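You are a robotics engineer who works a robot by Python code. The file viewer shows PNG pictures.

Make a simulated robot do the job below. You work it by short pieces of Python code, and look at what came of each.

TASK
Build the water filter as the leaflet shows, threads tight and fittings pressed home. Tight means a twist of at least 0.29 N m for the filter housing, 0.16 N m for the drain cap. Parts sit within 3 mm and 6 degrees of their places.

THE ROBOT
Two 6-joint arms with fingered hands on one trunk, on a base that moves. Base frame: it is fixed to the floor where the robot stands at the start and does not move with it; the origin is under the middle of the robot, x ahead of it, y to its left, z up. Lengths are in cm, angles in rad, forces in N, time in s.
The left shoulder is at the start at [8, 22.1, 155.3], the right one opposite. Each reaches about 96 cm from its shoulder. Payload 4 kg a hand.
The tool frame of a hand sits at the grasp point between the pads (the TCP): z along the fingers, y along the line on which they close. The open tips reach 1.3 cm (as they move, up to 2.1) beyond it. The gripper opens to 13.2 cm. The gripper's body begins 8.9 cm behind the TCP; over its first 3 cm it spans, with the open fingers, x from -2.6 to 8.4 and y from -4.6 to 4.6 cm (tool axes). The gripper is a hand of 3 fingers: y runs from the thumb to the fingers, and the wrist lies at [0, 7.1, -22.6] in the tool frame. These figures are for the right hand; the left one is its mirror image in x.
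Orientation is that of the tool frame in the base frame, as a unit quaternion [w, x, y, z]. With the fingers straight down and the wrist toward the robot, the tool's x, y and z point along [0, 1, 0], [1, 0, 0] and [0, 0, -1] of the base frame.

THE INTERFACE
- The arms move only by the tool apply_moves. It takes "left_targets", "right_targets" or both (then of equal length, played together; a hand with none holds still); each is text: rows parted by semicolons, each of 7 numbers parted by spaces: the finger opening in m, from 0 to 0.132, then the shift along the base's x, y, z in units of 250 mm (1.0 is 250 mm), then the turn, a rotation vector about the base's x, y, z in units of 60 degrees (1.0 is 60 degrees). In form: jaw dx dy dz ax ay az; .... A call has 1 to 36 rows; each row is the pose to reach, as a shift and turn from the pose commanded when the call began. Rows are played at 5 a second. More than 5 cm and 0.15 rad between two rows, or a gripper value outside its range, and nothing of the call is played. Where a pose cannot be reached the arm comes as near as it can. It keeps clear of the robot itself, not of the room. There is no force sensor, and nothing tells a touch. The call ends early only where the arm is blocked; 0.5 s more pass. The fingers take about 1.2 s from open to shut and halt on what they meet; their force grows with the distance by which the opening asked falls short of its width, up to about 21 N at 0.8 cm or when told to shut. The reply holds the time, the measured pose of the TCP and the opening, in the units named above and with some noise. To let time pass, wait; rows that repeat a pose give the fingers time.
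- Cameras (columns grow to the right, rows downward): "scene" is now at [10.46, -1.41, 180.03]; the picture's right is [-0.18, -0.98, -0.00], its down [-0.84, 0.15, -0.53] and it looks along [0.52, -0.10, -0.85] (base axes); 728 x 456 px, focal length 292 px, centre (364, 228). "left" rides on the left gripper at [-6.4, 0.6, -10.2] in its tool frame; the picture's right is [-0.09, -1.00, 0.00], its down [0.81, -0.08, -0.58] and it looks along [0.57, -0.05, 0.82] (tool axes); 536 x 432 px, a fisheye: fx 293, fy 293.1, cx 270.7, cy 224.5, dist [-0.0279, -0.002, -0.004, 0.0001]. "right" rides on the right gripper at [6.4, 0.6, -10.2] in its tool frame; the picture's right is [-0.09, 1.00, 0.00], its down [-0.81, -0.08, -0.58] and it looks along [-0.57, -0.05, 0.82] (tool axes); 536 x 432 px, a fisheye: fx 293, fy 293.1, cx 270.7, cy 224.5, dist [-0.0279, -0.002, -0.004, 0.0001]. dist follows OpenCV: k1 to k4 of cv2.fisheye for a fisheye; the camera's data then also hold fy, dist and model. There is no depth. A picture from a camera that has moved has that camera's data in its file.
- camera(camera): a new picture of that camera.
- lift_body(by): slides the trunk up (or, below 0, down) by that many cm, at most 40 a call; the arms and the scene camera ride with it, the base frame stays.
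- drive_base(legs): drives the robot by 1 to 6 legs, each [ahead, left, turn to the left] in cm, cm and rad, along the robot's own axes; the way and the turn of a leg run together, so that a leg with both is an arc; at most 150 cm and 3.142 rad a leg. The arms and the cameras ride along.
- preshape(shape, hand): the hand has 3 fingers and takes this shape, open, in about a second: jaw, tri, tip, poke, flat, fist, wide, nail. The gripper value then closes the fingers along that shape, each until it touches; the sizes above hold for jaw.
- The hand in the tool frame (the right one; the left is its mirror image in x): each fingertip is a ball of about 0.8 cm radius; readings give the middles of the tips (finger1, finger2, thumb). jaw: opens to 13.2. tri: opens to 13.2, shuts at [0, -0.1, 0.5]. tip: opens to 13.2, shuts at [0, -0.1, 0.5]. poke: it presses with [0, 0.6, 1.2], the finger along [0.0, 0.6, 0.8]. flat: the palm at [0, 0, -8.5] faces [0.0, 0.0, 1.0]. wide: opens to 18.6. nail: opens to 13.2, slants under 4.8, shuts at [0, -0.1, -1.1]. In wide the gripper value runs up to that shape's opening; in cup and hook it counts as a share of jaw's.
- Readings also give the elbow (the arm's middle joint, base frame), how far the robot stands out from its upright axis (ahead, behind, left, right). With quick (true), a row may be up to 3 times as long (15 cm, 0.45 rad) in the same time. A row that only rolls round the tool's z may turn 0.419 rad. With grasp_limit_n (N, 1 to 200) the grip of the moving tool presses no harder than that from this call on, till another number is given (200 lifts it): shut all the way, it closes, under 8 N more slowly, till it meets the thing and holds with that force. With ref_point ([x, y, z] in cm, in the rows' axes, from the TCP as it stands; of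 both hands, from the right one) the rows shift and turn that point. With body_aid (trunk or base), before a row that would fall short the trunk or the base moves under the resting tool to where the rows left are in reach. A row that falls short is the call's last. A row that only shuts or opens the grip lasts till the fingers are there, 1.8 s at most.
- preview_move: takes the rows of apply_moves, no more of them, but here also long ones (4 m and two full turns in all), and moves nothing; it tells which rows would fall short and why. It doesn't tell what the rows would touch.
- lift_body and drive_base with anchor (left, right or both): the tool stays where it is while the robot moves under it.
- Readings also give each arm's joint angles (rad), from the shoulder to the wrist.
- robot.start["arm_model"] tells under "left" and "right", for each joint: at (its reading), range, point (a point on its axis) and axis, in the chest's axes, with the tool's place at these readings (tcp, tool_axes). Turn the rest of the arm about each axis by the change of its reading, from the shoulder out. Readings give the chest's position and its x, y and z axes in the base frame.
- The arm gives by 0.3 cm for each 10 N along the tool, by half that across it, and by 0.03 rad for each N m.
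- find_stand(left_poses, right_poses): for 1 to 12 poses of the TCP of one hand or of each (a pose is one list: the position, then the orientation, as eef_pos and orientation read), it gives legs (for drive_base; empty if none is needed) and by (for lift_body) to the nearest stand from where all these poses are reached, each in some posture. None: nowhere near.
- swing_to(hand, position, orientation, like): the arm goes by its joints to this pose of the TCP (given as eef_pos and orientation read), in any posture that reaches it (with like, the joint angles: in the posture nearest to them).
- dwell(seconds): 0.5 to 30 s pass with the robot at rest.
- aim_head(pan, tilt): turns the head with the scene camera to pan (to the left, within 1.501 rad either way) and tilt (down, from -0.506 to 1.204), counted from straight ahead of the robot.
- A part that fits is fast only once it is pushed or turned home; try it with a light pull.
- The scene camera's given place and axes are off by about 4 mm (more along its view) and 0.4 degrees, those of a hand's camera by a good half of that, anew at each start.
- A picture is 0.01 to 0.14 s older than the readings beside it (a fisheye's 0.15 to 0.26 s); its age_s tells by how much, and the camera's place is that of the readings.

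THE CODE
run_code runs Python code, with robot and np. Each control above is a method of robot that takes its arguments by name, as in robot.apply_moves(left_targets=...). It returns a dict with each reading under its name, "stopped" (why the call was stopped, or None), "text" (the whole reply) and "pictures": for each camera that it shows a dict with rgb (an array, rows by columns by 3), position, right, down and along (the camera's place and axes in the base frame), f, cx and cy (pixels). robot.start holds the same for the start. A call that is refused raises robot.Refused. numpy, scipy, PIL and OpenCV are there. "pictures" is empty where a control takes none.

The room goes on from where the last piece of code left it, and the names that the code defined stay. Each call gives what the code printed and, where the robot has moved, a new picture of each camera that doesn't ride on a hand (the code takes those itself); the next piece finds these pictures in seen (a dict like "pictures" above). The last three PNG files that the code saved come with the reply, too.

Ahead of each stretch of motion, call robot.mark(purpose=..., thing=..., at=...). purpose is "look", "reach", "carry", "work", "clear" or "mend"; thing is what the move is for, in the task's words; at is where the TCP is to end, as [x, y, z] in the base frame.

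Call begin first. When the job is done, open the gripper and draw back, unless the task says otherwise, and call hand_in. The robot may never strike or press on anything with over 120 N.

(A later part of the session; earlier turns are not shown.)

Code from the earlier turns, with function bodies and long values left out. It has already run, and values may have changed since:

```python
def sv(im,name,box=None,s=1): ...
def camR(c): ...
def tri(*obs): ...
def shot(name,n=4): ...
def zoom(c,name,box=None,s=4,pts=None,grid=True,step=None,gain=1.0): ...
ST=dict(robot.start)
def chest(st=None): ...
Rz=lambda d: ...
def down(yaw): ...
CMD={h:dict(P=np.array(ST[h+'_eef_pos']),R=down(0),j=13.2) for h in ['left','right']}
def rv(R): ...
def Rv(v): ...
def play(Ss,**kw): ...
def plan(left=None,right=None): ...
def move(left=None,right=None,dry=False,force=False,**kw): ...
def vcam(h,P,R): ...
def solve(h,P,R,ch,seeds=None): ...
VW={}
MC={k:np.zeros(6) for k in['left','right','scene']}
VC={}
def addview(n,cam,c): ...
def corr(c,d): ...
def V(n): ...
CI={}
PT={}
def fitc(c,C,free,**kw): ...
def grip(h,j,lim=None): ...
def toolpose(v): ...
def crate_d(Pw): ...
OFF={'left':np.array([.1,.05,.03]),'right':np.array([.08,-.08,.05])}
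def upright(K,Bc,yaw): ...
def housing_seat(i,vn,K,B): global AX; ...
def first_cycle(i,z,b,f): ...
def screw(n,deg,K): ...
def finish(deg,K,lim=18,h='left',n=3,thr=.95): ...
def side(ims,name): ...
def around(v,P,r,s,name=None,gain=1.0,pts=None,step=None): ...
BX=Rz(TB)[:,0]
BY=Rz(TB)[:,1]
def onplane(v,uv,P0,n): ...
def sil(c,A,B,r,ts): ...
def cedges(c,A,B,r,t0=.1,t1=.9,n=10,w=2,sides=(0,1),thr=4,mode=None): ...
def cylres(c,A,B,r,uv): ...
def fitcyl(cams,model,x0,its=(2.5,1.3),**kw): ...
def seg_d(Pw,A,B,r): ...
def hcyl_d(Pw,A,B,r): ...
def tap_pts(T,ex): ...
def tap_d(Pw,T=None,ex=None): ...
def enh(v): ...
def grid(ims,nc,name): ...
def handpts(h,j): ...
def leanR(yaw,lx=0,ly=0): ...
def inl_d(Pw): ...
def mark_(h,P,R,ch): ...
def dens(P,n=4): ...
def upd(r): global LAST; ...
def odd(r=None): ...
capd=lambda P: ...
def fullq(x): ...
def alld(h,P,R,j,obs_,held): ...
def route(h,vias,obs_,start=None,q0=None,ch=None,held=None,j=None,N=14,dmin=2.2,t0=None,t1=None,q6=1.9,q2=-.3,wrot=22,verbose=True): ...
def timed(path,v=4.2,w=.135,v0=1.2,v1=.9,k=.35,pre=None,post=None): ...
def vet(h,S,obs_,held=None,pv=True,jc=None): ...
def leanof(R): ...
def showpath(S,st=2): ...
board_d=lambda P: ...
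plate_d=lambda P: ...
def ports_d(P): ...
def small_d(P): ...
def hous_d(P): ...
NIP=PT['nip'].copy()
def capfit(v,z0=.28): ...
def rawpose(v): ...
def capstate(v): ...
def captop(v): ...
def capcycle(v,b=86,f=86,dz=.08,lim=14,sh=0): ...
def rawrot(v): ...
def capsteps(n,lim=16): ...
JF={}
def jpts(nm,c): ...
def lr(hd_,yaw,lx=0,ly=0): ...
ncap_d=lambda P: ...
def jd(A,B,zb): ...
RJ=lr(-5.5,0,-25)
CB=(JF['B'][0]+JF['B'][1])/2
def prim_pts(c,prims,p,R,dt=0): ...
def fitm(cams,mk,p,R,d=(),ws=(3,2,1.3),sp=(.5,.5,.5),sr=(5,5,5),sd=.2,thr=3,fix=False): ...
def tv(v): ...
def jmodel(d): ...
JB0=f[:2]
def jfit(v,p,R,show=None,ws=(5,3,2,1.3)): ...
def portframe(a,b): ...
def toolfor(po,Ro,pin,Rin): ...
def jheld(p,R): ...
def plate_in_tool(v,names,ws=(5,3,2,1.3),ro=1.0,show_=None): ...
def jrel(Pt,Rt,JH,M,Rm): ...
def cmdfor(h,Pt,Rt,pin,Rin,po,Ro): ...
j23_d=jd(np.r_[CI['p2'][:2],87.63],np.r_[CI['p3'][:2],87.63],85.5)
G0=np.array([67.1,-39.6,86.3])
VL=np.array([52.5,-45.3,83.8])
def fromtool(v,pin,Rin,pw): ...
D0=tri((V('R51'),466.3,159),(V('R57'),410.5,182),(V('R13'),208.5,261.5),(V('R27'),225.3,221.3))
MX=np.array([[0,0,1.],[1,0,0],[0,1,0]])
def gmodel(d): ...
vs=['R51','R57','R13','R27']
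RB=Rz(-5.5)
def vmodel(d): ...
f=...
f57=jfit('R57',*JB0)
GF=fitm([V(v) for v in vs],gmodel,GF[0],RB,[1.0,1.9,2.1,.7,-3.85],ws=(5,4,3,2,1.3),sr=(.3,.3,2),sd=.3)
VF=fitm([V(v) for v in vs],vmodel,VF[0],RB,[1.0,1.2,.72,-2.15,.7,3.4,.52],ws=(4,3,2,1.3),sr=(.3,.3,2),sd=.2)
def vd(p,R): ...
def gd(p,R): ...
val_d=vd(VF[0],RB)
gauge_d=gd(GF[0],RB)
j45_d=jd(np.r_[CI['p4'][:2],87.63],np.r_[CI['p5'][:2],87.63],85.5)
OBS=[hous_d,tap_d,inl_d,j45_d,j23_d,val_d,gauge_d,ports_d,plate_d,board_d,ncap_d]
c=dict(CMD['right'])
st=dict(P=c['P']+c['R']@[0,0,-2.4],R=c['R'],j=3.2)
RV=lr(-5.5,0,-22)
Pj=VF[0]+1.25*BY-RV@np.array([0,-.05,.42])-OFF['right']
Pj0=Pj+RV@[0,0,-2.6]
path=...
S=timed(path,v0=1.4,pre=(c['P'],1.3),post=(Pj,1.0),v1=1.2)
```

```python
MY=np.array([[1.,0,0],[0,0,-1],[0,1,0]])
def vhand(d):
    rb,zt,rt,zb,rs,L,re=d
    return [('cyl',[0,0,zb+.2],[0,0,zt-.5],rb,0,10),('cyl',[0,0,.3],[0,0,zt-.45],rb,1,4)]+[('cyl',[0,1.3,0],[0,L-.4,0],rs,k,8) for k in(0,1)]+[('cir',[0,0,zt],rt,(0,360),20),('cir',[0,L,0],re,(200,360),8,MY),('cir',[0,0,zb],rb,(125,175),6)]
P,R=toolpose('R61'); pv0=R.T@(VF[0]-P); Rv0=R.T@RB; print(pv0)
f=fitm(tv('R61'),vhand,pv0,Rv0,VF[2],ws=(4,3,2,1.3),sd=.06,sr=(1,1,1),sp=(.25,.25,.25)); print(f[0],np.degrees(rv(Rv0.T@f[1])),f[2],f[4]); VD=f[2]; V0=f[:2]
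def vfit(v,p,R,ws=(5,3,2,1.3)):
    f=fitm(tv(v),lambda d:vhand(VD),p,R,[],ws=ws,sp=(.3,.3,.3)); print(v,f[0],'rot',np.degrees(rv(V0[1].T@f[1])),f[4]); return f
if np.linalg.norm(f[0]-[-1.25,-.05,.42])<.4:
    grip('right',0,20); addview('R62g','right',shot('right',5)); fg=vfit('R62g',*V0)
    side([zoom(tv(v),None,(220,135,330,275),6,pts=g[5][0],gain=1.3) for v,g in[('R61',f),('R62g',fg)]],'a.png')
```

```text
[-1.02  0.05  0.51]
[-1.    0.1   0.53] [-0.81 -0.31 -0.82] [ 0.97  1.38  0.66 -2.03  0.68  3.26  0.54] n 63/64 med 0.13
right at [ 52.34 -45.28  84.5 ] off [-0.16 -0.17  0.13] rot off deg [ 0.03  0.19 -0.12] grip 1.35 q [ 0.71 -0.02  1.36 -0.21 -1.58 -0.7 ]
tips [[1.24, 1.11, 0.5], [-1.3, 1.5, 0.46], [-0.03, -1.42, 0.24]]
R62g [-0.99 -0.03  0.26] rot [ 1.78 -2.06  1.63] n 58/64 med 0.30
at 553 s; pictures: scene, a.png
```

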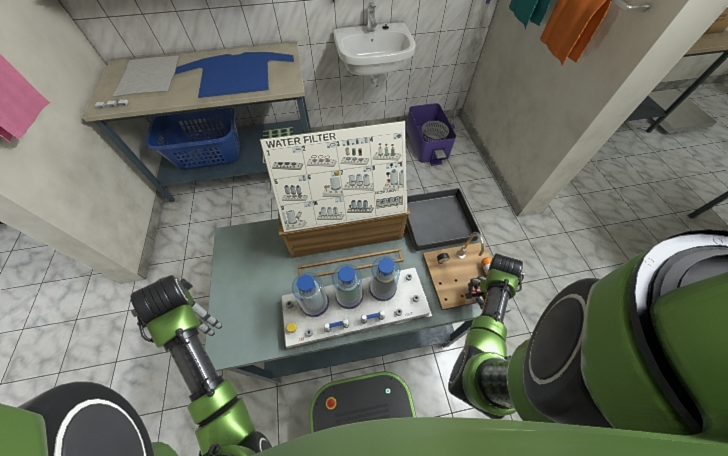

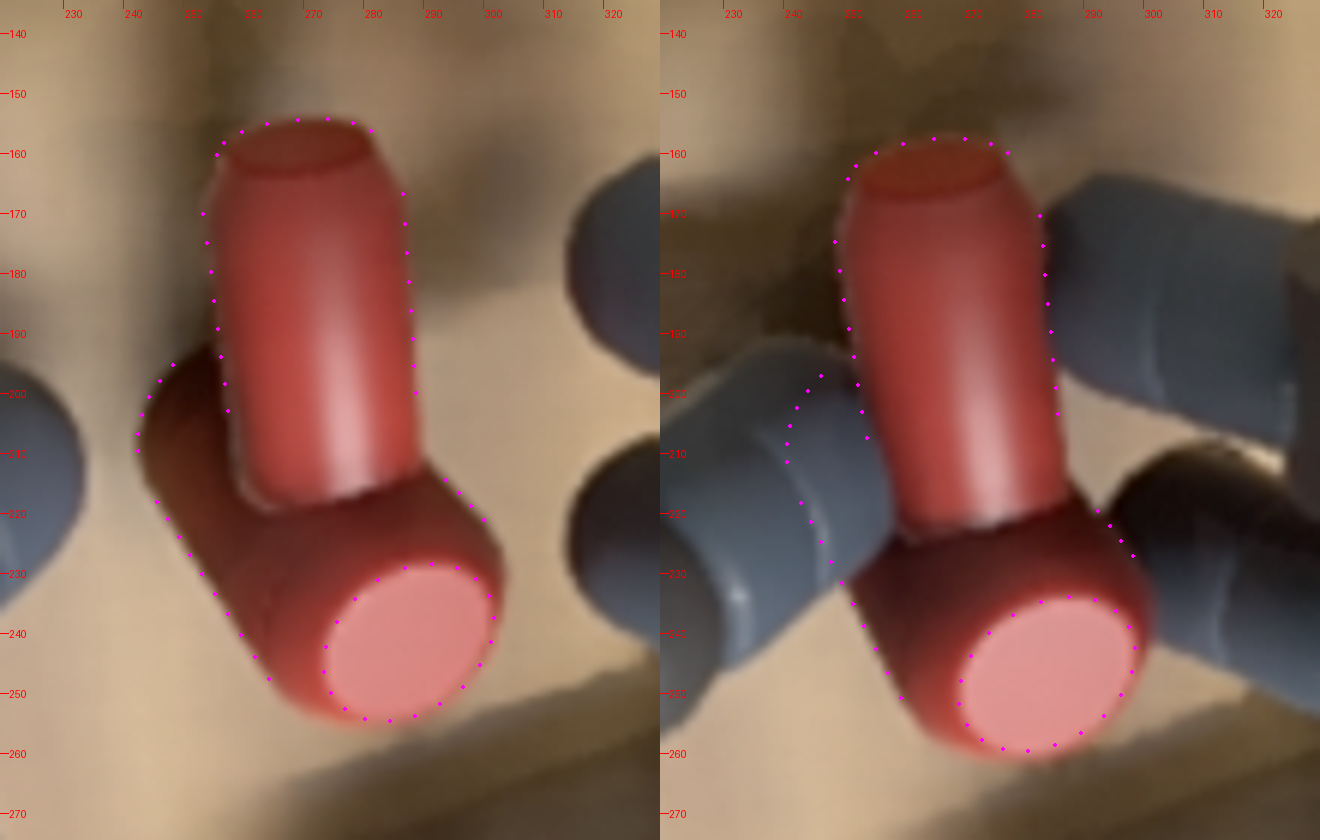

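```python
def vhand2(d):
    rb,zt,rt,zb,rs,L,re=d
    return [('cyl',[0,0,-.35],[0,0,zt-.5],rb,0,8),('cyl',[0,0,.0],[0,0,.5],rb,1,3),('cyl',[0,2.1,0],[0,L-.4,0],rs,VS,5),('cyl',[0,1.2,0],[0,2.0,0],rs,1-VS,5),('cir',[0,0,zt],rt,(0,360),20),('cir',[0,L,0],re,(0,360),16,MY)]
VS=1
a=prim_pts(tv('R61'),[('cyl',[0,2.1,0],[0,2.8,0],.7,1,2)],*V0); VS=1 if a[0,0]<270 else 0
f=fitm(tv('R61'),lambda d:vhand2(np.r_[VD[:5],d]),*V0,[3.26,.48],ws=(2,1.3),sp=(.003,)*3,sr=(.03,)*3); print(VS,f[2],f[4]); VD2=np.r_[VD[:5],f[2]]
def vfit(v,p,R,ws=(5,3,2,1.3),sr=(3,3,3)):
    f=fitm(tv(v),lambda d:vhand2(VD2),p,R,[],ws=ws,sp=(.3,.3,.3),sr=sr); print(v,f[0],'rot',np.degrees(rv(V0[1].T@f[1])),f[4]); return f
vfit('R61',*V0); fg=vfit('R62g',fg[0],V0[1])
VH=(fg[0],V0[1]@Rv(np.radians([.5,-5,2])))
RP=Rz(-4.4); M1=CI['p1'][:3].copy()
Ph,Rh=toolfor(M1+[0,0,2.1+2.4],RP,*VH); Ph-=np.array([-.08,-.15,.12])
def vheld(p,R): return np.array([np.r_[p+R@x,r] for x,r in[([0,0,.4],1.1),([0,0,-1.3],1.1),([0,0,-3.0],.55),([0,2.6,0],.8)]])
robot.mark(purpose='carry',thing='valve',at=[55.8,13.3,88.0])
OBS=[hous_d,tap_d,inl_d,j23_d,j45_d,gauge_d,ports_d,plate_d,board_d,ncap_d]; held=vheld(*VH)
c=CMD['right']; st=dict(P=c['P']+[0,0,2.4],R=c['R'],j=0)
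path=route('right',[([51,-30,92],lr(-5,0,-24)),([51,-5,94],lr(-5,0,-24)),(Ph,Rh)],OBS,start=st,held=held,j=1.4,t0=[0,.3,1.5],t1=[-.5,-1.2,.8],dmin=2.6,q6=1.93,q2=-.36)
S=[(P,R,0) for P,R,j in timed(path,v0=1.3,pre=(c['P'],1.1))]; showpath(S,3)
if vet('right',S,OBS,held,jc=1.4):
    play({'right':S}); print(odd()); addview('R62','right',shot('right',8)); addview('L53','left',shot('left',6)); sv(V('R62'),'a.png',s=2)
    fv=vfit('R62',*VH); side([zoom(tv(v),None,(220,135,330,275),6,pts=g[5][0],gain=1.3) for v,g in[('R62g',fg),('R62',fv)]],'b.png')
```

```text
1 [3.25 0.54] n 53/57 med 0.18
R61 [-0.99  0.1   0.52] rot [-0.05 -0.24 -0.23] n 54/57 med 0.16
R62g [-1.   -0.01  0.21] rot [-0.05 -2.66  1.52] n 54/57 med 0.19
   [ 52.5  -45.11  84.9 ] yaw -5 lean [-22.   2.] j 0.0
   [ 52.41 -43.37  87.72] yaw -6 lean [-21.   2.] j 0.0
   [ 51.77 -33.96  89.58] yaw -7 lean [-19.   3.] j 0.0
   [ 50.79 -21.87  90.77] yaw -7 lean [-17.   2.] j 0.0
   [50.   -9.74 91.76] yaw -6 lean [-15.   1.] j 0.0
   [50.29  2.41 92.43] yaw -6 lean [-13.  -0.] j 0.0
   [53.85 11.15 91.27] yaw -6 lean [-15.   0.] j 0.0
   [56.06 13.4  90.14] yaw -6 lean [-16.   1.] j 0.0
22 rows; q2 min -0.35 q4 min 1.29 |q6| max 1.93 q7 -0.71..0.93 err 0.000 clear [ 1.4   4.79  4.73  2.36  2.55 10.2   0.77  2.47 -0.53  3.65]
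every row is in reach
right at [56.01 13.34 90.26] off [-0.05 -0.06  0.12] rot off deg [-0.03  0.24 -0.08] grip 1.25 q [-0.93  0.17  1.31  0.33 -1.73  0.93]
[]
R62 [-0.97  0.01  0.13] rot [-1.26 -4.39  1.43] n 52/57 med 0.18
at 558 s; pictures: scene, a.png, b.png
```

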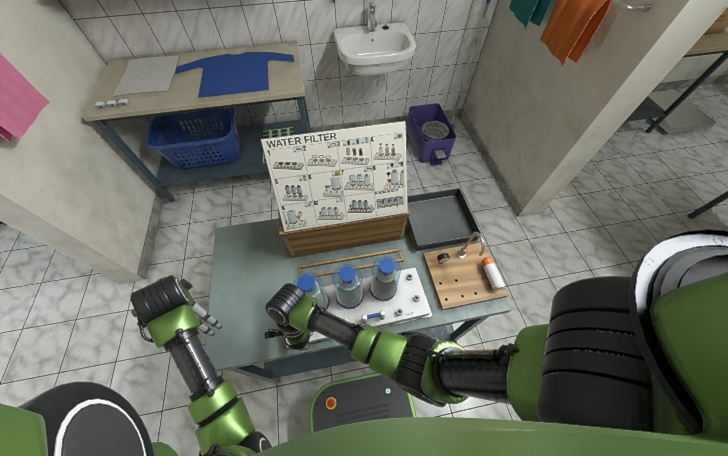

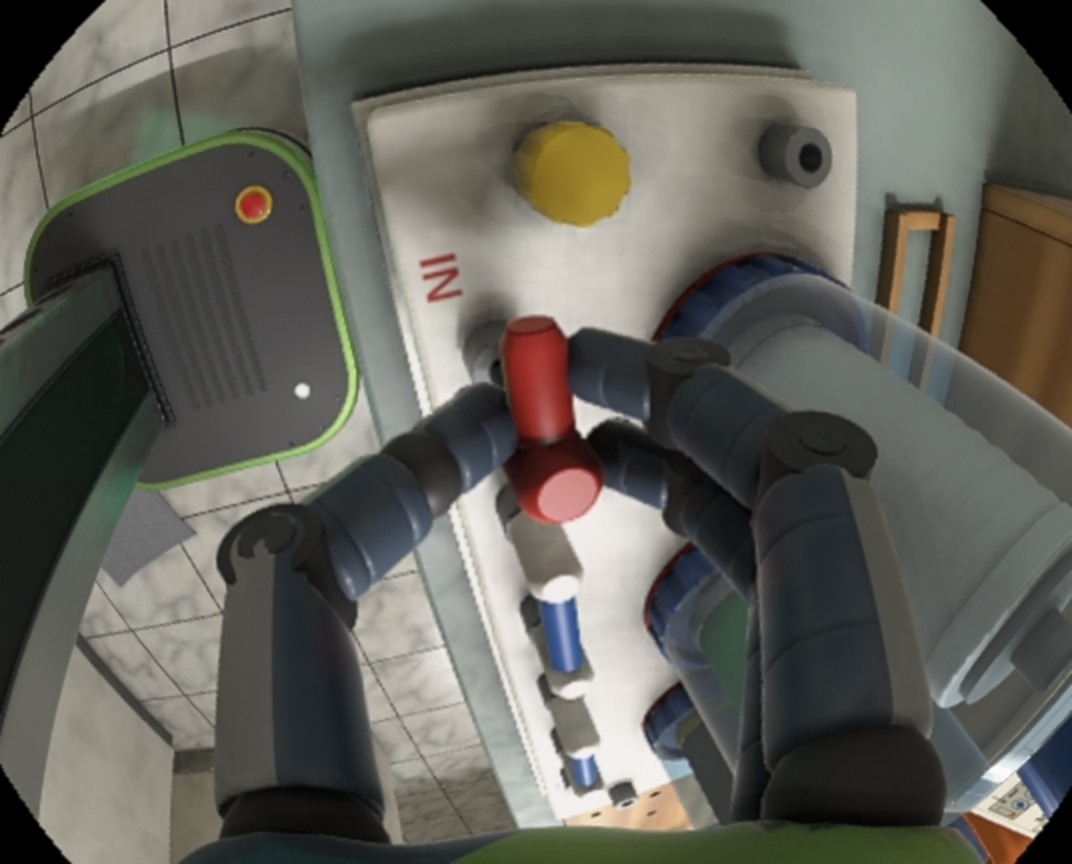

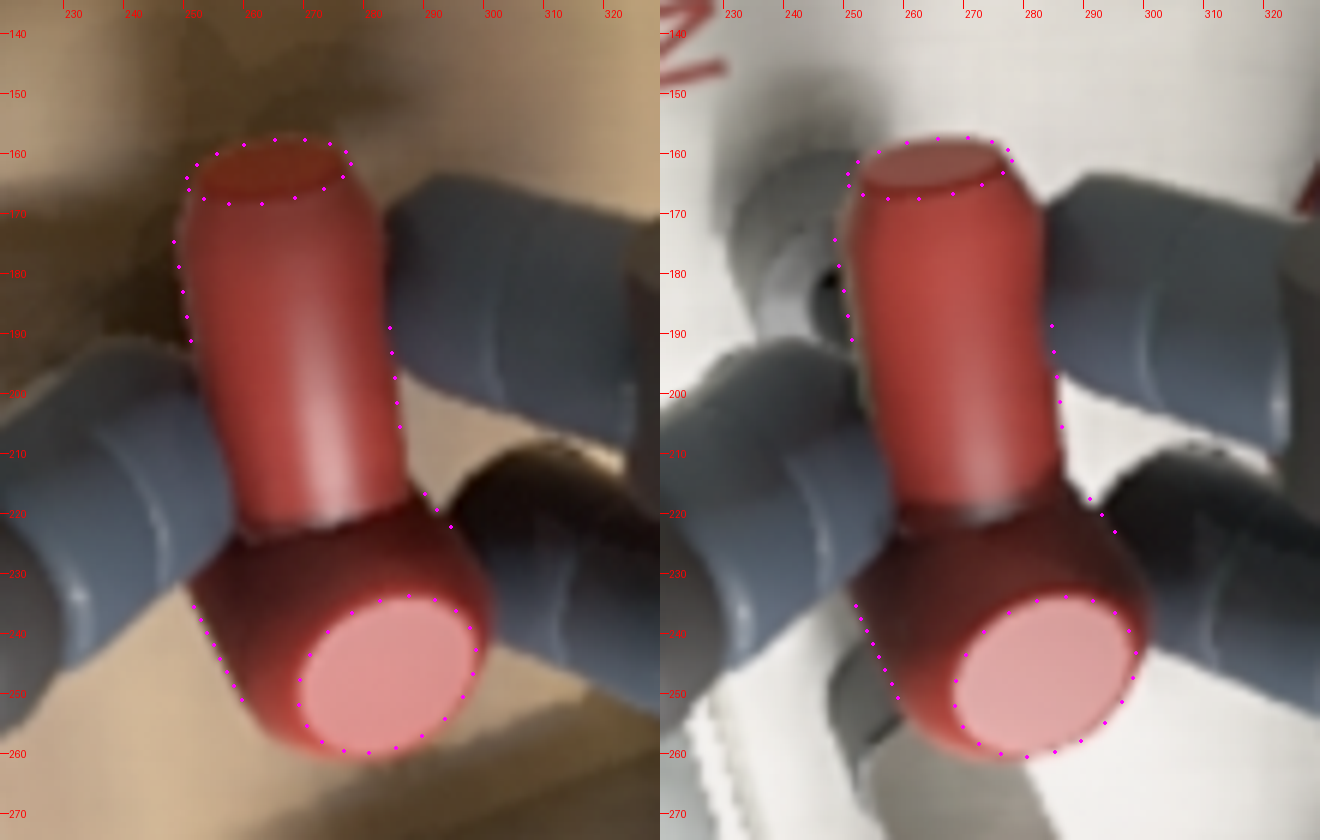

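```python
Pt,Rt,fp=plate_in_tool('R62',['pg','pf1',('p1',(110,180))])
def prel(Pt,Rt,H,M,Rm,tips):
    po=Pt+Rt@H[0]; Ro=Rt@H[1]; print('part in the port frame: centre',Rm.T@(po-M),'rot',np.degrees(rv(Rm.T@Ro)),'stem tips',[Rm.T@(po+Ro@t-M) for t in tips]); return po,Ro
prel(Pt,Rt,fv[:2],M1,RP,[[0,0,-3.4]])
cc=vcam('right',Pt,Rt); cc=corr(cc,MC['right']); cc['rgb']=VW['R62'][1]['rgb']
print(fitc(cc,np.r_[NIP[:2],85.87,1.33],[0,1],search=3,scales=(1,),arc=(0,100)),NIP)
side([zoom(tv('R62'),None,(215,140,305,230),7,pts=fp[5][0],gain=1.3),zoom(tv('R62'),None,(360,40,440,120),8,pts=fp[5][0],gain=1.3)],'a.png')
sv(V('L53'),'b.png',box=(0,180,300,432),s=3.5)
```

```text
R62 tool true-raw [-0.25 -0.11  0.04] [-0.09  0.02 -0.14] true-cmd [-0.2  -0.29  0.05] n 70/84 med 0.22
part in the port frame: centre [-0.11 -0.12  4.51] rot [-1.82  1.03 -0.76] stem tips [array([-0.18, -0.23,  1.12])]
(array([59.11, 17.27, 85.87,  1.33]), 43, np.float64(0.45808226928379947)) [59.01 17.24 85.13]
at 558 s; pictures: a.png, b.png
```

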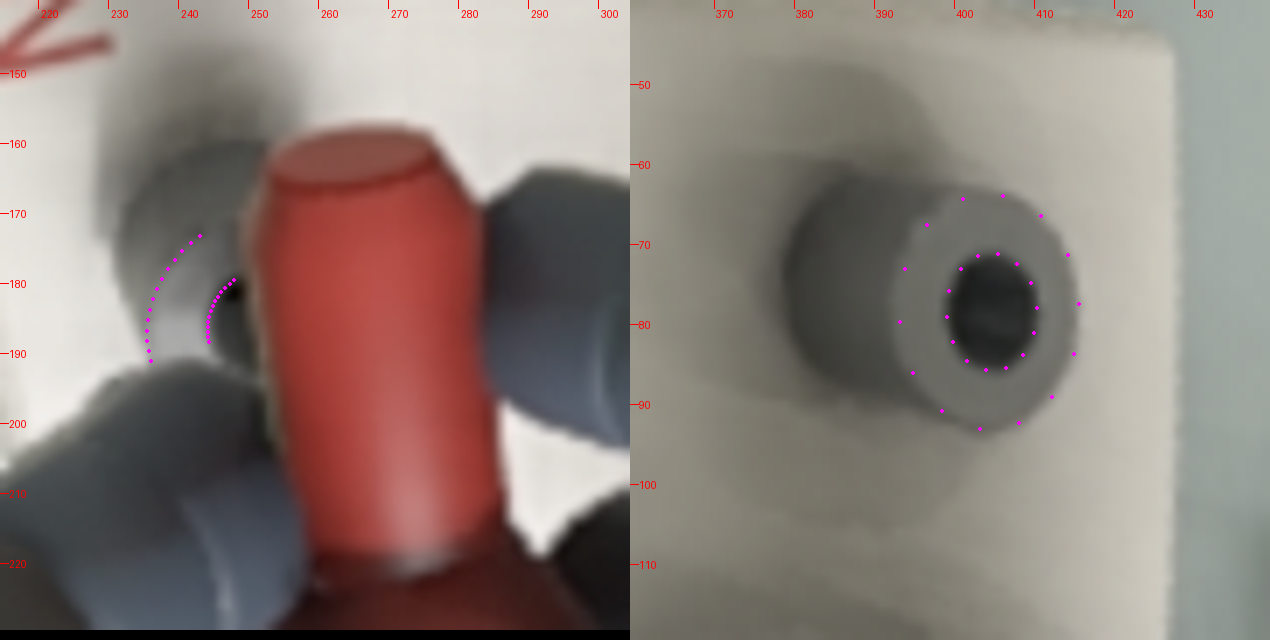

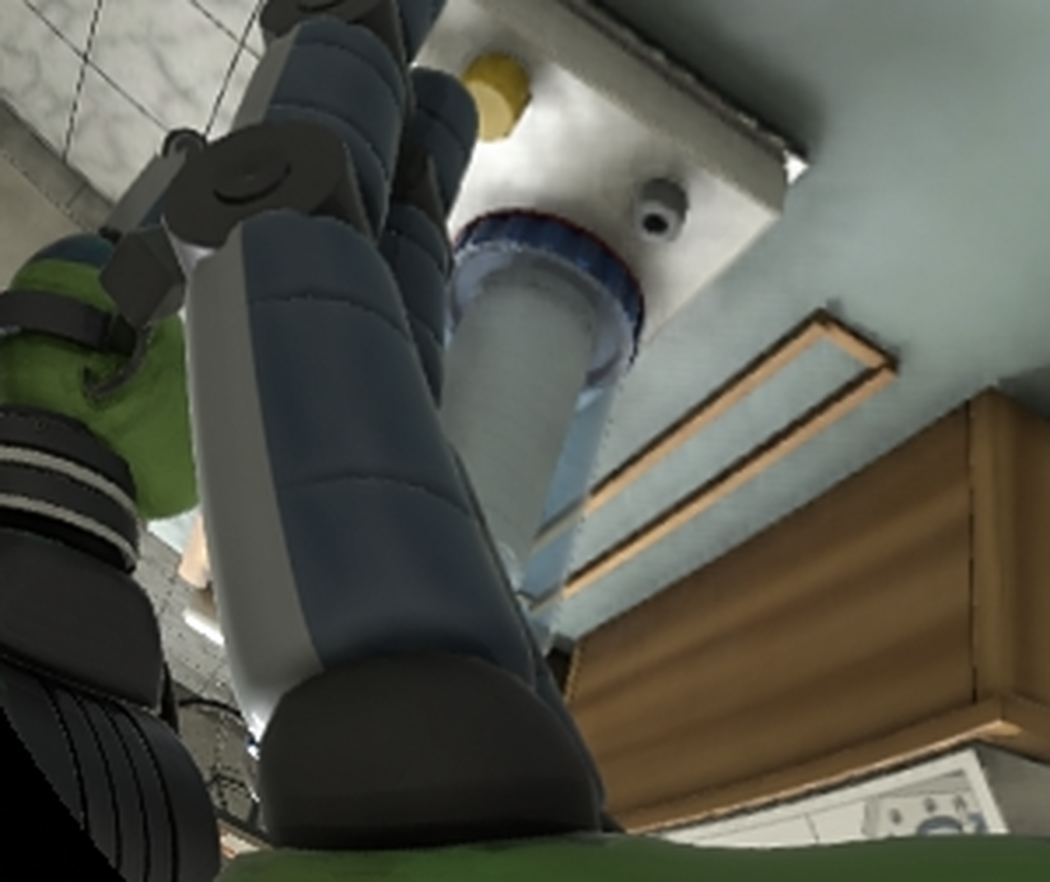

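```python
VHs=(fv[0],fv[1]@Rv(np.radians([.4,-.2,0])))
P1,R1=cmdfor('right',Pt,Rt,*VHs,M1+[0,0,2.1],RP); print(P1,leanof(R1))
S=plan(right=[dict(P=P1+[0,0,1.85],R=R1,v=.6,w=.05,b=.8),dict(P=P1+[0,0,.45],v=.5)])['right']; vet('right',S,[hous_d],pv=False,jc=1.4); play({'right':S}); print(odd())
addview('R63','right',shot('right',6)); Pt,Rt,fp=plate_in_tool('R63',['pg','pf1']); f2=vfit('R63',*fv[:2]); prel(Pt,Rt,f2[:2],M1,RP,[[0,0,-3.4]])
side([zoom(tv(v),None,(200,135,330,275),5,gain=1.3) for v in['R62','R63']],'a.png')
```

```text
[56.17 13.51 87.75] [-17.32  -0.35]
5 rows; q2 min 0.17 q4 min 1.24 |q6| max 1.70 q7 0.87..0.90 err 0.000 clear [1.37]
right at [56.14 13.47 88.31] off [-0.03 -0.04  0.11] rot off deg [-0.1   0.21 -0.41] grip 1.25 q [-0.93  0.17  1.26  0.33 -1.65  0.89]
[]
R63 tool true-raw [ 0.15  0.05 -0.02] [-0.93  0.01  0.14] true-cmd [ 0.15 -0.22 -0.03] n 37/56 med 0.18
R63 [-0.97  0.01  0.1 ] rot [-1.5  -3.71  1.18] n 51/57 med 0.20
part in the port frame: centre [0.34 0.09 2.52] rot [-1.56  0.68 -0.15] stem tips [array([ 0.3 ,  0.  , -0.88])]
at 560 s; pictures: scene, a.png
```

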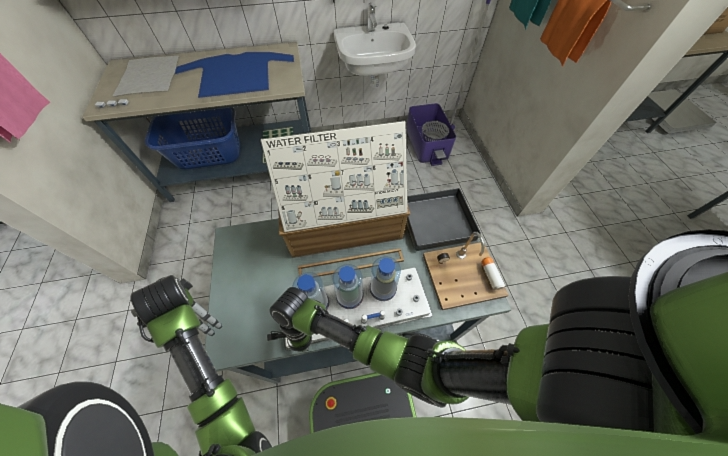

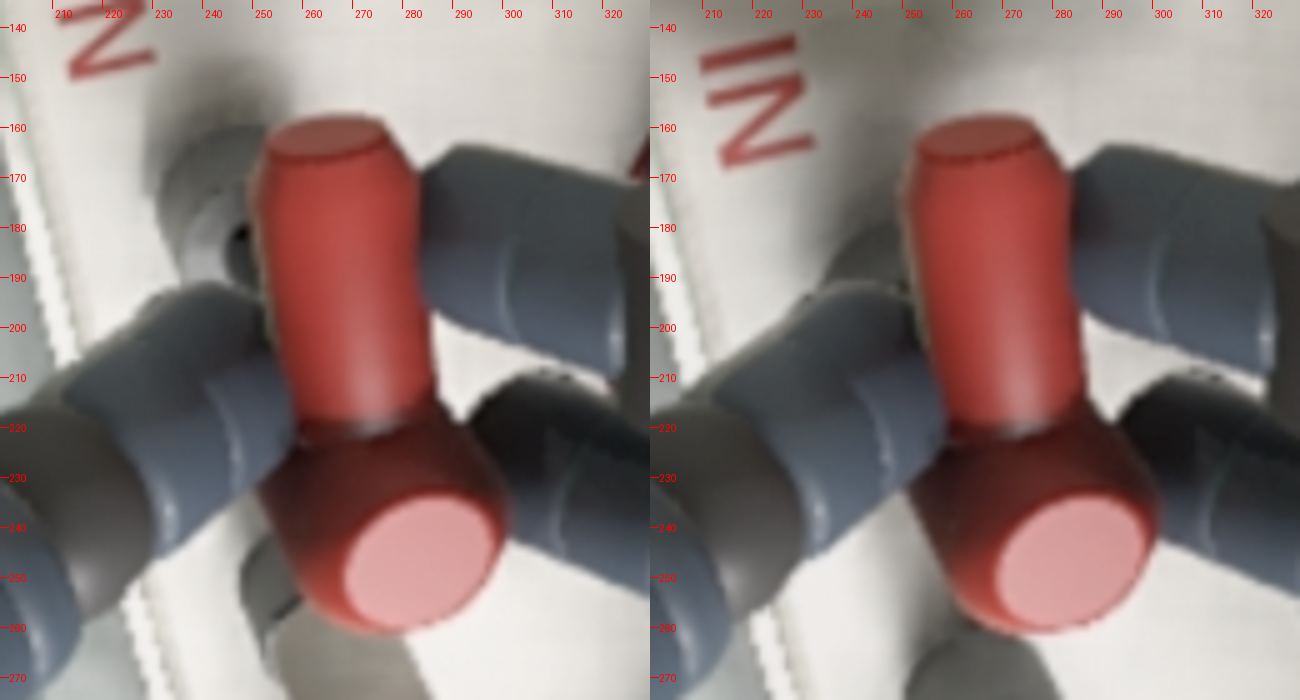

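```python
robot.mark(purpose='work',thing='valve',at=[float(x) for x in P1])
move(right=[dict(P=P1-[0,0,.62],v=.45)]); print(odd())
addview('R64','right',shot('right',6)); Pt,Rt,fp=plate_in_tool('R64',['pg']); f2=vfit('R64',*f2[:2]); prel(Pt,Rt,f2[:2],M1,RP,[[0,0,-3.4]]); print(ST['right_fingertips'])
d=rawpose('R64')[0][2]-CMD['right']['P'][2]; print('push',d)
if d>.5:
    c=CMD['right']; move(right=[dict(P=c['P']+[0,0,d+.2],v=.45)])
    addview('R65','right',shot('right',6)); Pt,Rt,fp=plate_in_tool('R65',['pg']); f3=vfit('R65',*f2[:2]); prel(Pt,Rt,f3[:2],M1,RP,[[0,0,-3.4]])
    side([zoom(tv(v),None,(200,135,330,300),4,gain=1.3) for v in['R63','R64','R65']],'a.png')
```

```text
right at [56.09 13.49 87.73] off [-0.08 -0.02  0.6 ] rot off deg [ 0.04  0.03 -0.31] grip 1.59 q [-0.93  0.17  1.23  0.33 -1.63  0.88]
[]
R64 tool true-raw [ 0.01  0.01 -0.05] [-0.01  0.02 -0.  ] true-cmd [-0.03 -0.17  0.5 ] n 27/28 med 0.21
R64 [-1.    0.07 -0.13] rot [-2.17 -3.49  0.85] n 53/57 med 0.15
part in the port frame: centre [0.14 0.1  2.19] rot [-1.07  0.91 -0.54] stem tips [array([ 0.08,  0.04, -1.21])]
[[1.24, 1.05, 0.46], [-1.21, 1.4, 0.37], [-0.02, -1.28, 0.26]]
push 0.5440431648965927
right at [56.15 13.47 87.99] off [-0.02 -0.04  0.12] rot off deg [-0.05  0.29 -0.23] grip 1.57 q [-0.93  0.17  1.24  0.33 -1.64  0.89]
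R65 tool true-raw [ 0.    0.07 -0.04] [-0.01  0.01 -0.  ] true-cmd [-0.04 -0.17 -0.16] n 25/28 med 0.20
R65 [-1.    0.04 -0.07] rot [-2.26 -4.19  0.59] n 52/57 med 0.14
part in the port frame: centre [0.12 0.1  2.21] rot [-1.44  0.44 -0.76] stem tips [array([ 0.09,  0.01, -1.19])]
at 562 s; pictures: scene, a.png
```

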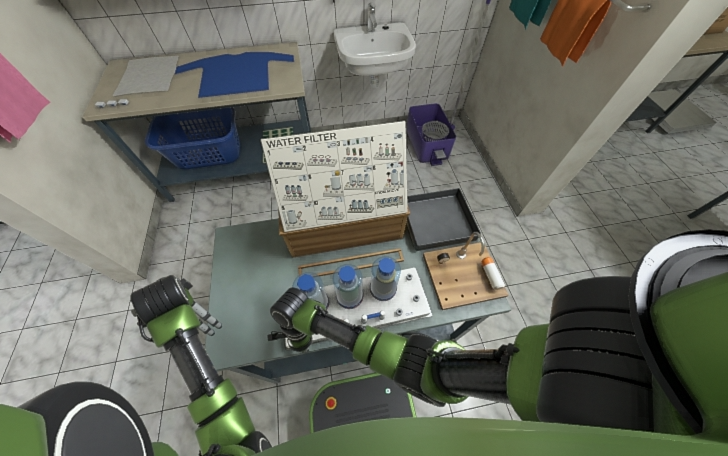

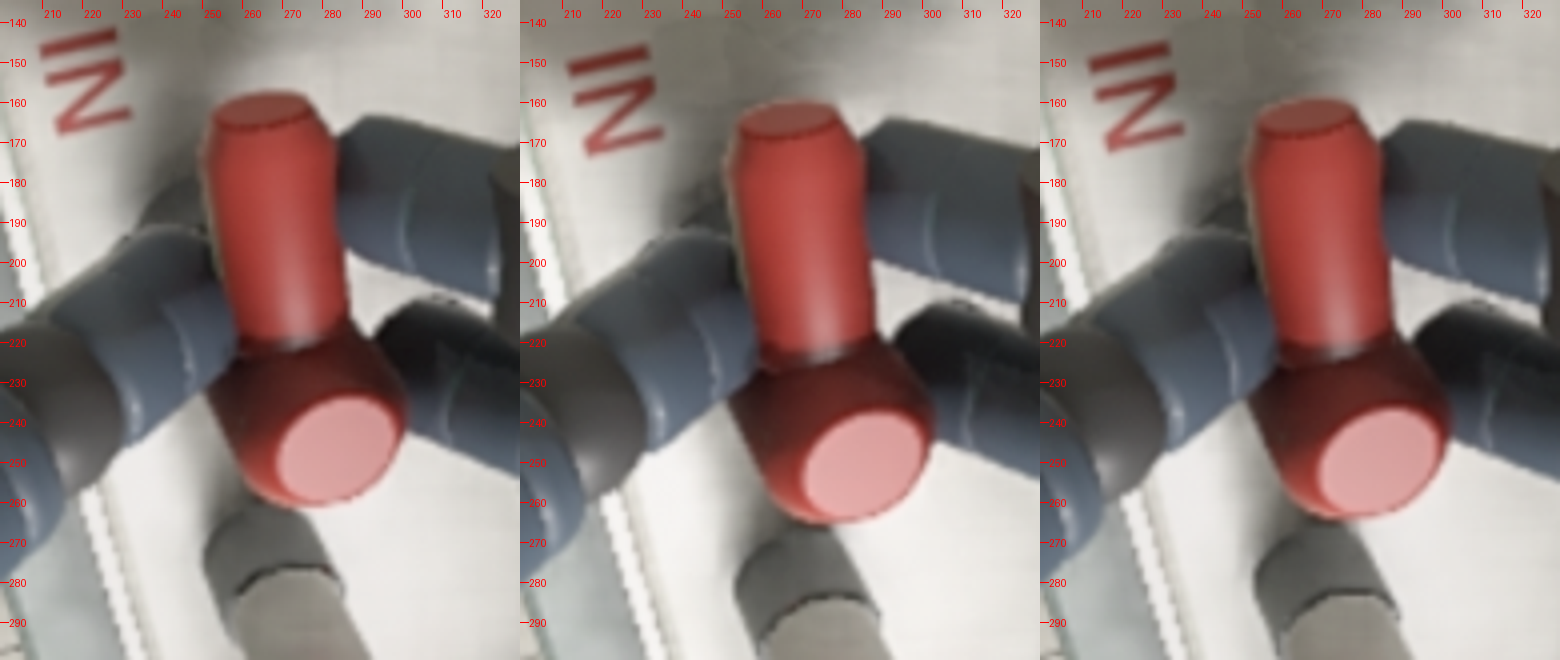

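```python
print(rawpose('R65')[0]-CMD['right']['P'],rawpose('R63')[0][2]-P1[2]-.45)
robot.mark(purpose='clear',thing='valve',at=[55.4,13.5,90.3])
grip('right',3.6); addview('R66','right',shot('right',6)); Pt,Rt,fp=plate_in_tool('R66',['pg'])
f4=fitm(tv('R66'),lambda d:vhand(VD),*f3[:2],[],ws=(5,3,2,1.3)); print(f4[4]); prel(Pt,Rt,f4[:2],M1,RP,[[0,0,-2.03]])
zoom(tv('R66'),'a.png',(200,135,330,300),7,gain=1.4,pts=f4[5][0])
val2_d=vd(M1+[0,0,2.15],RP); RG=down(-5.2)
Pj=GF[0]+[0,0,.3]-RG@np.array([0,.0,.45])-OFF['right']; Pj0=Pj+[0,.6,1.6]
OBS=[hous_d,tap_d,inl_d,j45_d,j23_d,val2_d,gauge_d,ports_d,plate_d,board_d,ncap_d]
c=dict(CMD['right']); st=dict(P=c['P']+c['R']@[0,0,-2.6],R=c['R'],j=3.6)
path=route('right',[([50,0,94],lr(-5,0,-20)),([52,-25,93],lr(-5,0,-20)),([62,-35,92],lr(-5,0,-12)),(Pj0,RG)],OBS,start=st,j=(3.6,4.4),t0=[-1,-.5,1.2],t1=[-.2,1,1.8],dmin=2.6,q6=1.93,q2=-.36,N=16)
S=timed(path,v0=1.4,pre=(c['P'],1.3),post=(Pj,1.0),v1=1.2); showpath(S,3); ok=vet('right',S,OBS)
```

```text
[-0.05 -0.24 -0.12] -0.003409142553150002
right at [56.19 13.31 87.94] off [ 0.02 -0.2   0.07] rot off deg [-0.12  0.04 -0.33] grip 3.58 q [-0.93  0.17  1.24  0.33 -1.64  0.89]
tips [[1.17, 2.55, 0.43], [-1.12, 2.54, 0.49], [0.05, -2.73, 0.34]]
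R66 tool true-raw [-0.    0.06 -0.08] [-0.01  0.03 -0.01] true-cmd [-0.01 -0.17 -0.01] n 25/28 med 0.12
n 58/64 med 0.15
part in the port frame: centre [0.03 0.12 2.26] rot [-0.06  0.03 -0.8 ] stem tips [array([0.02, 0.12, 0.23])]
   [55.98 13.51 88.48] yaw -6 lean [-17.  -0.] j 3.6
   [54.12 11.31 91.18] yaw -5 lean [-18.  -0.] j 3.7
   [51.81  0.88 92.03] yaw -5 lean [-20.   0.] j 3.8
   [ 51.15 -11.48  92.08] yaw -5 lean [-21.   1.] j 3.9
   [ 54.47 -23.27  91.71] yaw -5 lean [-20.   3.] j 4.1
   [ 62.6  -32.56  90.77] yaw -4 lean [-15.   3.] j 4.2
   [ 67.23 -38.42  88.84] yaw -5 lean [-3.  1.] j 4.4
   [ 67.09 -39.7   86.48] yaw -5 lean [ 0. -0.] j 4.4
22 rows; q2 min -0.36 q4 min 0.51 |q6| max 1.93 q7 -0.32..0.91 err 0.000 clear [ 1.09  3.93 12.68  3.38  2.75  0.79  1.11  1.43  2.41  3.36  2.37]
every row is in reach
at 563 s; pictures: scene, a.png
```

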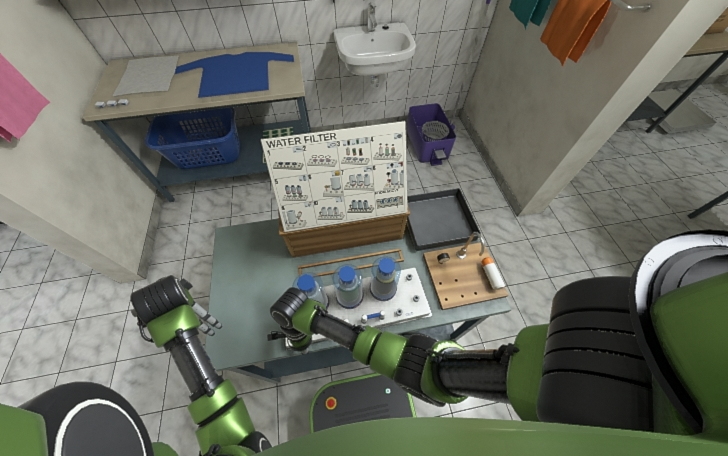

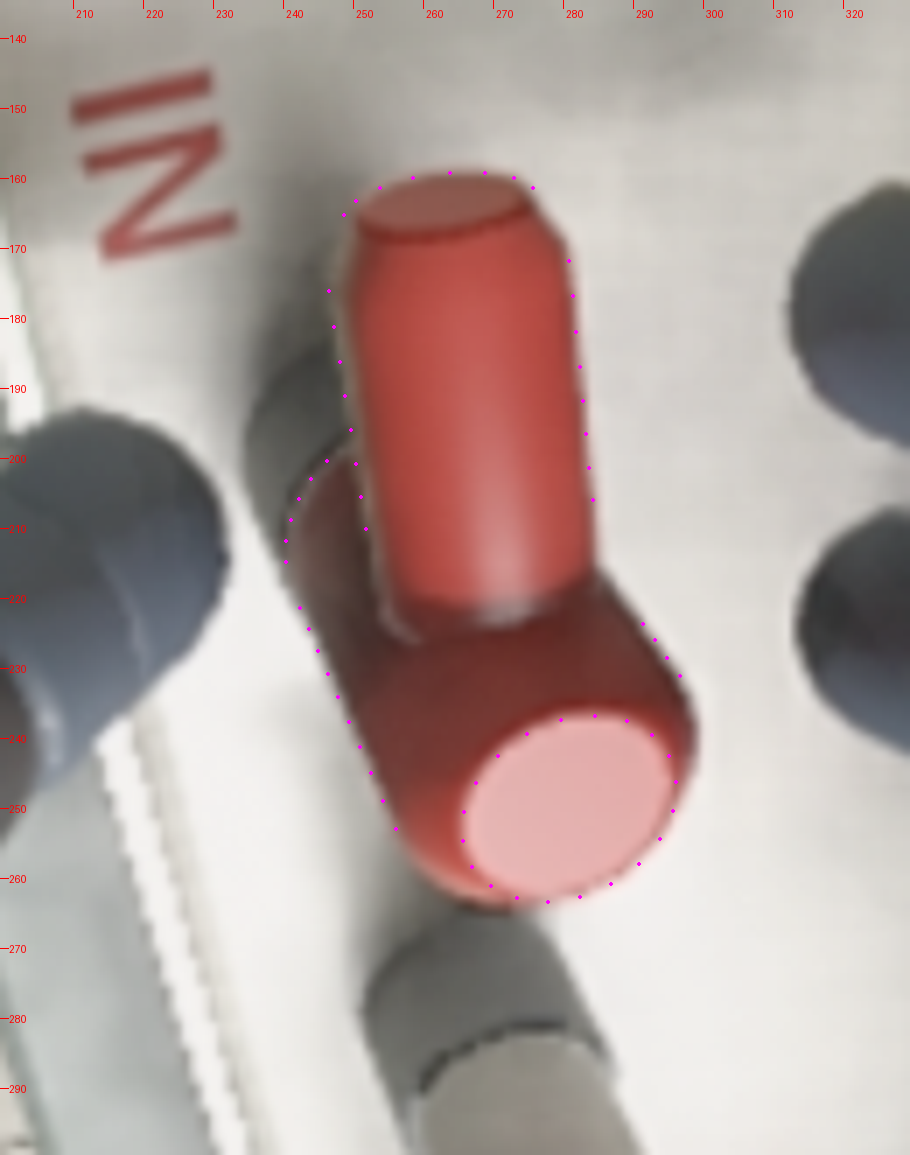

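```python
robot.mark(purpose='reach',thing='gauge',at=[float(x) for x in Pj])
play({'right':S}); print(odd()); addview('R67','right',shot('right',6)); sv(V('R67'),'a.png',s=2)
```

```text
right at [ 67.14 -39.9   86.59] off [ 0.05 -0.2   0.11] rot off deg [ 0.08 -0.08 -0.15] grip 4.32 q [ 0.31  0.55  0.59 -0.22 -1.8  -0.31]
[]
at 568 s; pictures: scene, a.png
```

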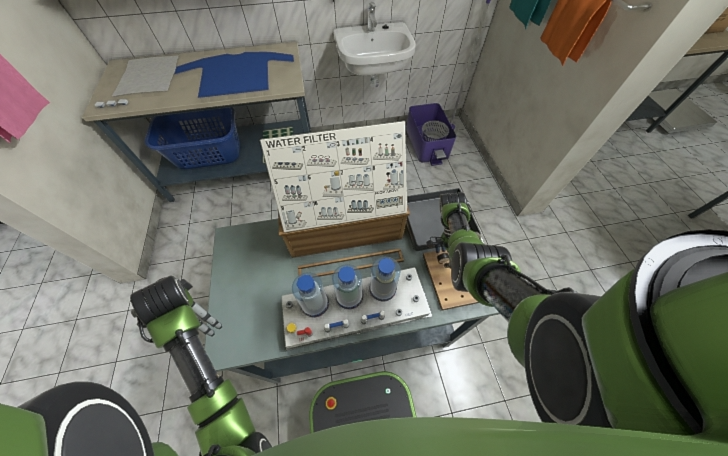

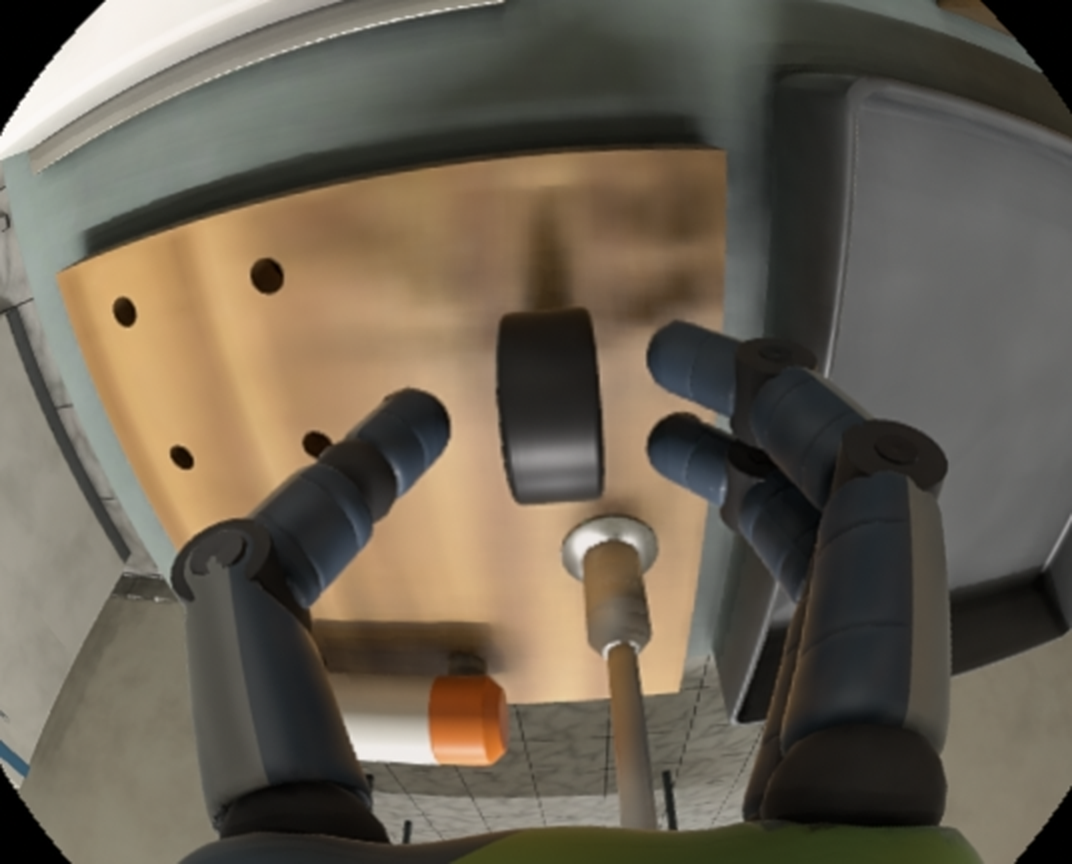

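```python
def ghand(d):
    t,r=d
    return [('cir',[-t,0,0],r-.08,(-5,125),12,MX),('cir',[t,0,0],r-.08,(-5,125),12,MX)]+[('cyl',[-.7,0,0],[.7,0,0],r,k,8) for k in(0,1)]
P,R=toolpose('R67'); pg0=R.T@(GF[0]-P); Rg0=R.T@Rz(-5.2); print(pg0)
f=fitm(tv('R67'),ghand,pg0,Rg0,[1.0,2.17],ws=(5,3,2,1.3),sd=.04,sr=(.1,1,2),sp=(.25,.25,.25)); print(f[0],np.degrees(rv(Rg0.T@f[1])),f[2],f[4]); GD=f[2]; G0_=(f[0],Rg0)
def gfit(v,p,R,ws=(5,3,2,1.3)):
    f=fitm(tv(v),lambda d:ghand(GD),p,R,[],ws=ws,sp=(.3,.3,.3),sr=(.1,3,3)); print(v,f[0],'rot',np.degrees(rv(Rg0.T@f[1])),f[4]); return f
if np.linalg.norm(f[0]-[0,0,.75])<.45:
    grip('right',0,20); addview('R68g','right',shot('right',5)); fg=gfit('R68g',*f[:2])
    side([zoom(tv(v),None,(220,135,330,275),6,pts=g[5][0],gain=1.6) for v,g in[('R67',f),('R68g',fg)]],'a.png')
```

```text
[-0.03 -0.08  0.8 ]
[-0.01  0.04  0.9 ] [-0.    0.59 -0.89] [1.12 2.15] n 31/40 med 0.15
right at [ 67.15 -39.92  86.54] off [ 0.06 -0.22  0.06] rot off deg [ 0.08 -0.08 -0.15] grip 1.74 q [ 0.31  0.54  0.6  -0.22 -1.8  -0.31]
tips [[1.2, 1.77, 0.43], [-1.19, 1.65, 0.47], [0.03, -1.45, 0.31]]
R68g [-0.    0.04  0.65] rot [ 0.02  3.23 -0.84] n 29/40 med 0.17
at 570 s; pictures: scene, a.png
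```

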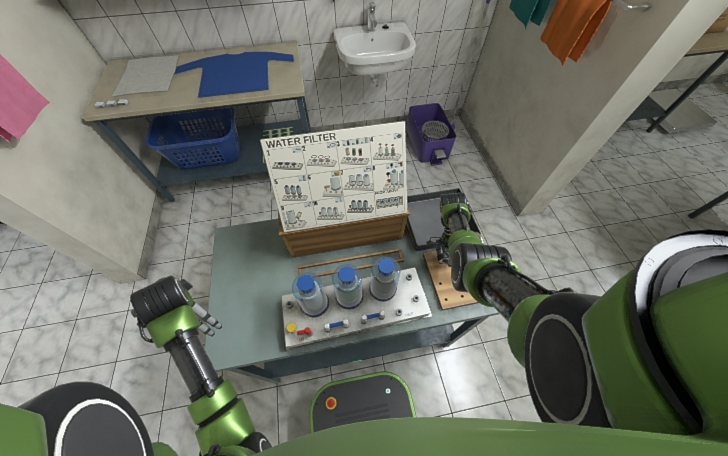

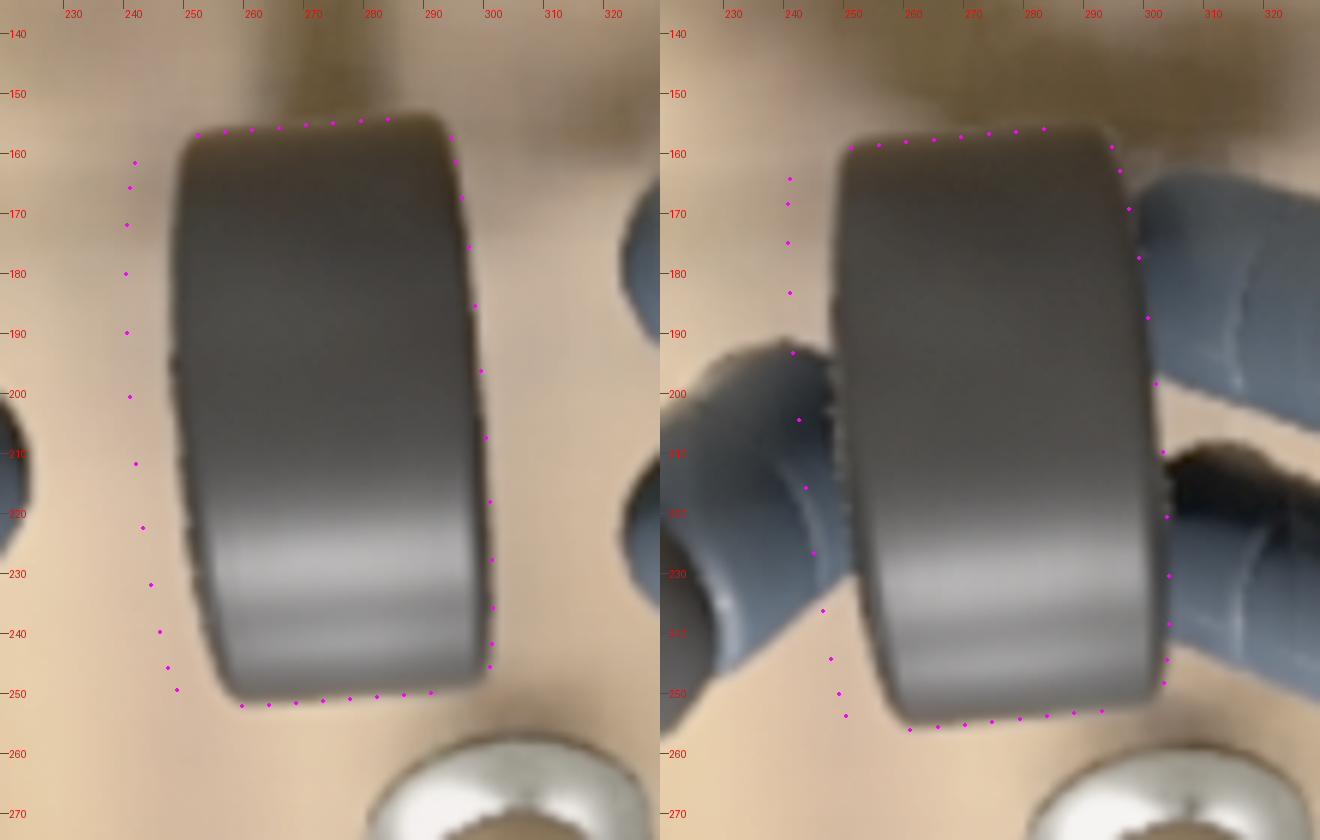

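```python
f=fitm(tv('R67'),ghand,[0,.18,.88],Rg0,[.98,2.16],ws=(3,2,1.3),sd=.04,sr=(.1,1,2),sp=(.25,.25,.25)); print(f[0],np.degrees(rv(Rg0.T@f[1])),f[2],f[4]); GD=f[2]
fg=gfit('R68g',[0,.19,.65],f[1],ws=(3,2,1.3))
side([zoom(tv(v),None,(220,135,330,275),5,pts=g[5][0],gain=1.6) for v,g in[('R67',f),('R68g',fg)]],'a.png')
GH=(fg[0],fg[1]); MG=CI['pg'][:3].copy()
def gheld(p,R): return np.array([np.r_[p+R@x,r] for x,r in[([0,0,0],2.35),([0,0,-3.2],.85),([0,0,-4.8],.55)]])
DZ=4.3
Ph,Rh=toolfor(MG+[0,0,3.85+2.4],RP,*GH); Ph-=np.array([0,-.15,.1]); print(Ph,leanof(Rh))
cp,cR=chest(); q=solve('right',Ph+[0,0,DZ],Rh,(cp,cR)); print(q); q=solve('right',Ph+[0,0,DZ-3.1],Rh,(cp,cR)); print(q)
OBS=[hous_d,tap_d,j23_d,j45_d,val2_d,ports_d,plate_d,board_d,ncap_d,crate_d]; held=gheld(*GH)
left_d=lambda P:np.minimum(seg_d(P,[65,37,104],[61,34,127],6.5),seg_d(P,[59,33,104],[71,41,104],2.5))
OBS.append(left_d)
c=CMD['right']; st=dict(P=c['P']+[0,0,2.0],R=c['R'],j=0)
path=route('right',[([60,-33,95],lr(-5,0,-18)),([52,-20,97],lr(-5,0,-26)),([52,5,97],lr(-5,0,-26)),([58,17,97],lr(-5,0,-16)),(Ph+[0,0,DZ],Rh)],OBS,start=st,held=held,j=1.8,t0=[-.5,.6,1.3],t1=[-2,.3,.3],dmin=2.8,q6=1.93,q2=-.36,N=18)
S=[(P,R,0) for P,R,j in timed(path,v0=1.3,pre=(c['P'],1.1))]; showpath(S,2); ok=vet('right',S,OBS,held,jc=1.8)
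```

```text
[-0.02  0.21  0.92] [-0.   -0.41 -0.3 ] [0.98 2.15] n 39/40 med 0.23
R68g [-0.01  0.24  0.66] rot [ 0.    0.92 -0.03] n 36/40 med 0.27
[66.76 16.87 92.35] [-0.77 -0.12]
[-0.76  0.67  0.    0.7   0.46 -1.88  0.75]
[-0.76  0.76  0.    0.42  0.44 -1.72  0.67]
   [ 67.09 -39.7   87.03] yaw -5 lean [ 0. -0.] j 0.0
   [ 66.48 -39.03  88.82] yaw -5 lean [-3.  1.] j 0.0
   [ 63.37 -35.72  90.14] yaw -3 lean [-12.   2.] j 0.0
   [ 58.48 -29.86  92.46] yaw -2 lean [-19.   2.] j 0.0
   [ 54.36 -22.95  94.36] yaw -1 lean [-22.   1.] j 0.0
   [ 52.68 -14.97  95.5 ] yaw -1 lean [-23.  -1.] j 0.0
   [52.37 -6.83 97.02] yaw -0 lean [-23.  -3.] j 0.0
   [52.75  1.39 97.92] yaw 0 lean [-23.  -4.] j 0.0
   [54.11  9.55 98.36] yaw -0 lean [-21.  -5.] j 0.0
   [58.01 16.67 98.1 ] yaw -1 lean [-15.  -3.] j 0.0
   [63.52 17.89 97.18] yaw -3 lean [-6. -1.] j 0.0
   [66.32 17.03 96.72] yaw -4 lean [-2. -0.] j 0.0
24 rows; q2 min -0.37 q4 min 0.60 |q6| max 1.93 q7 -0.36..0.89 err 0.000 clear [ 1.72  4.    4.    2.47  3.93  2.84  3.01 -0.68  6.06  9.55  3.69]
every row is in reach
at 570 s; pictures: scene, a.png
```

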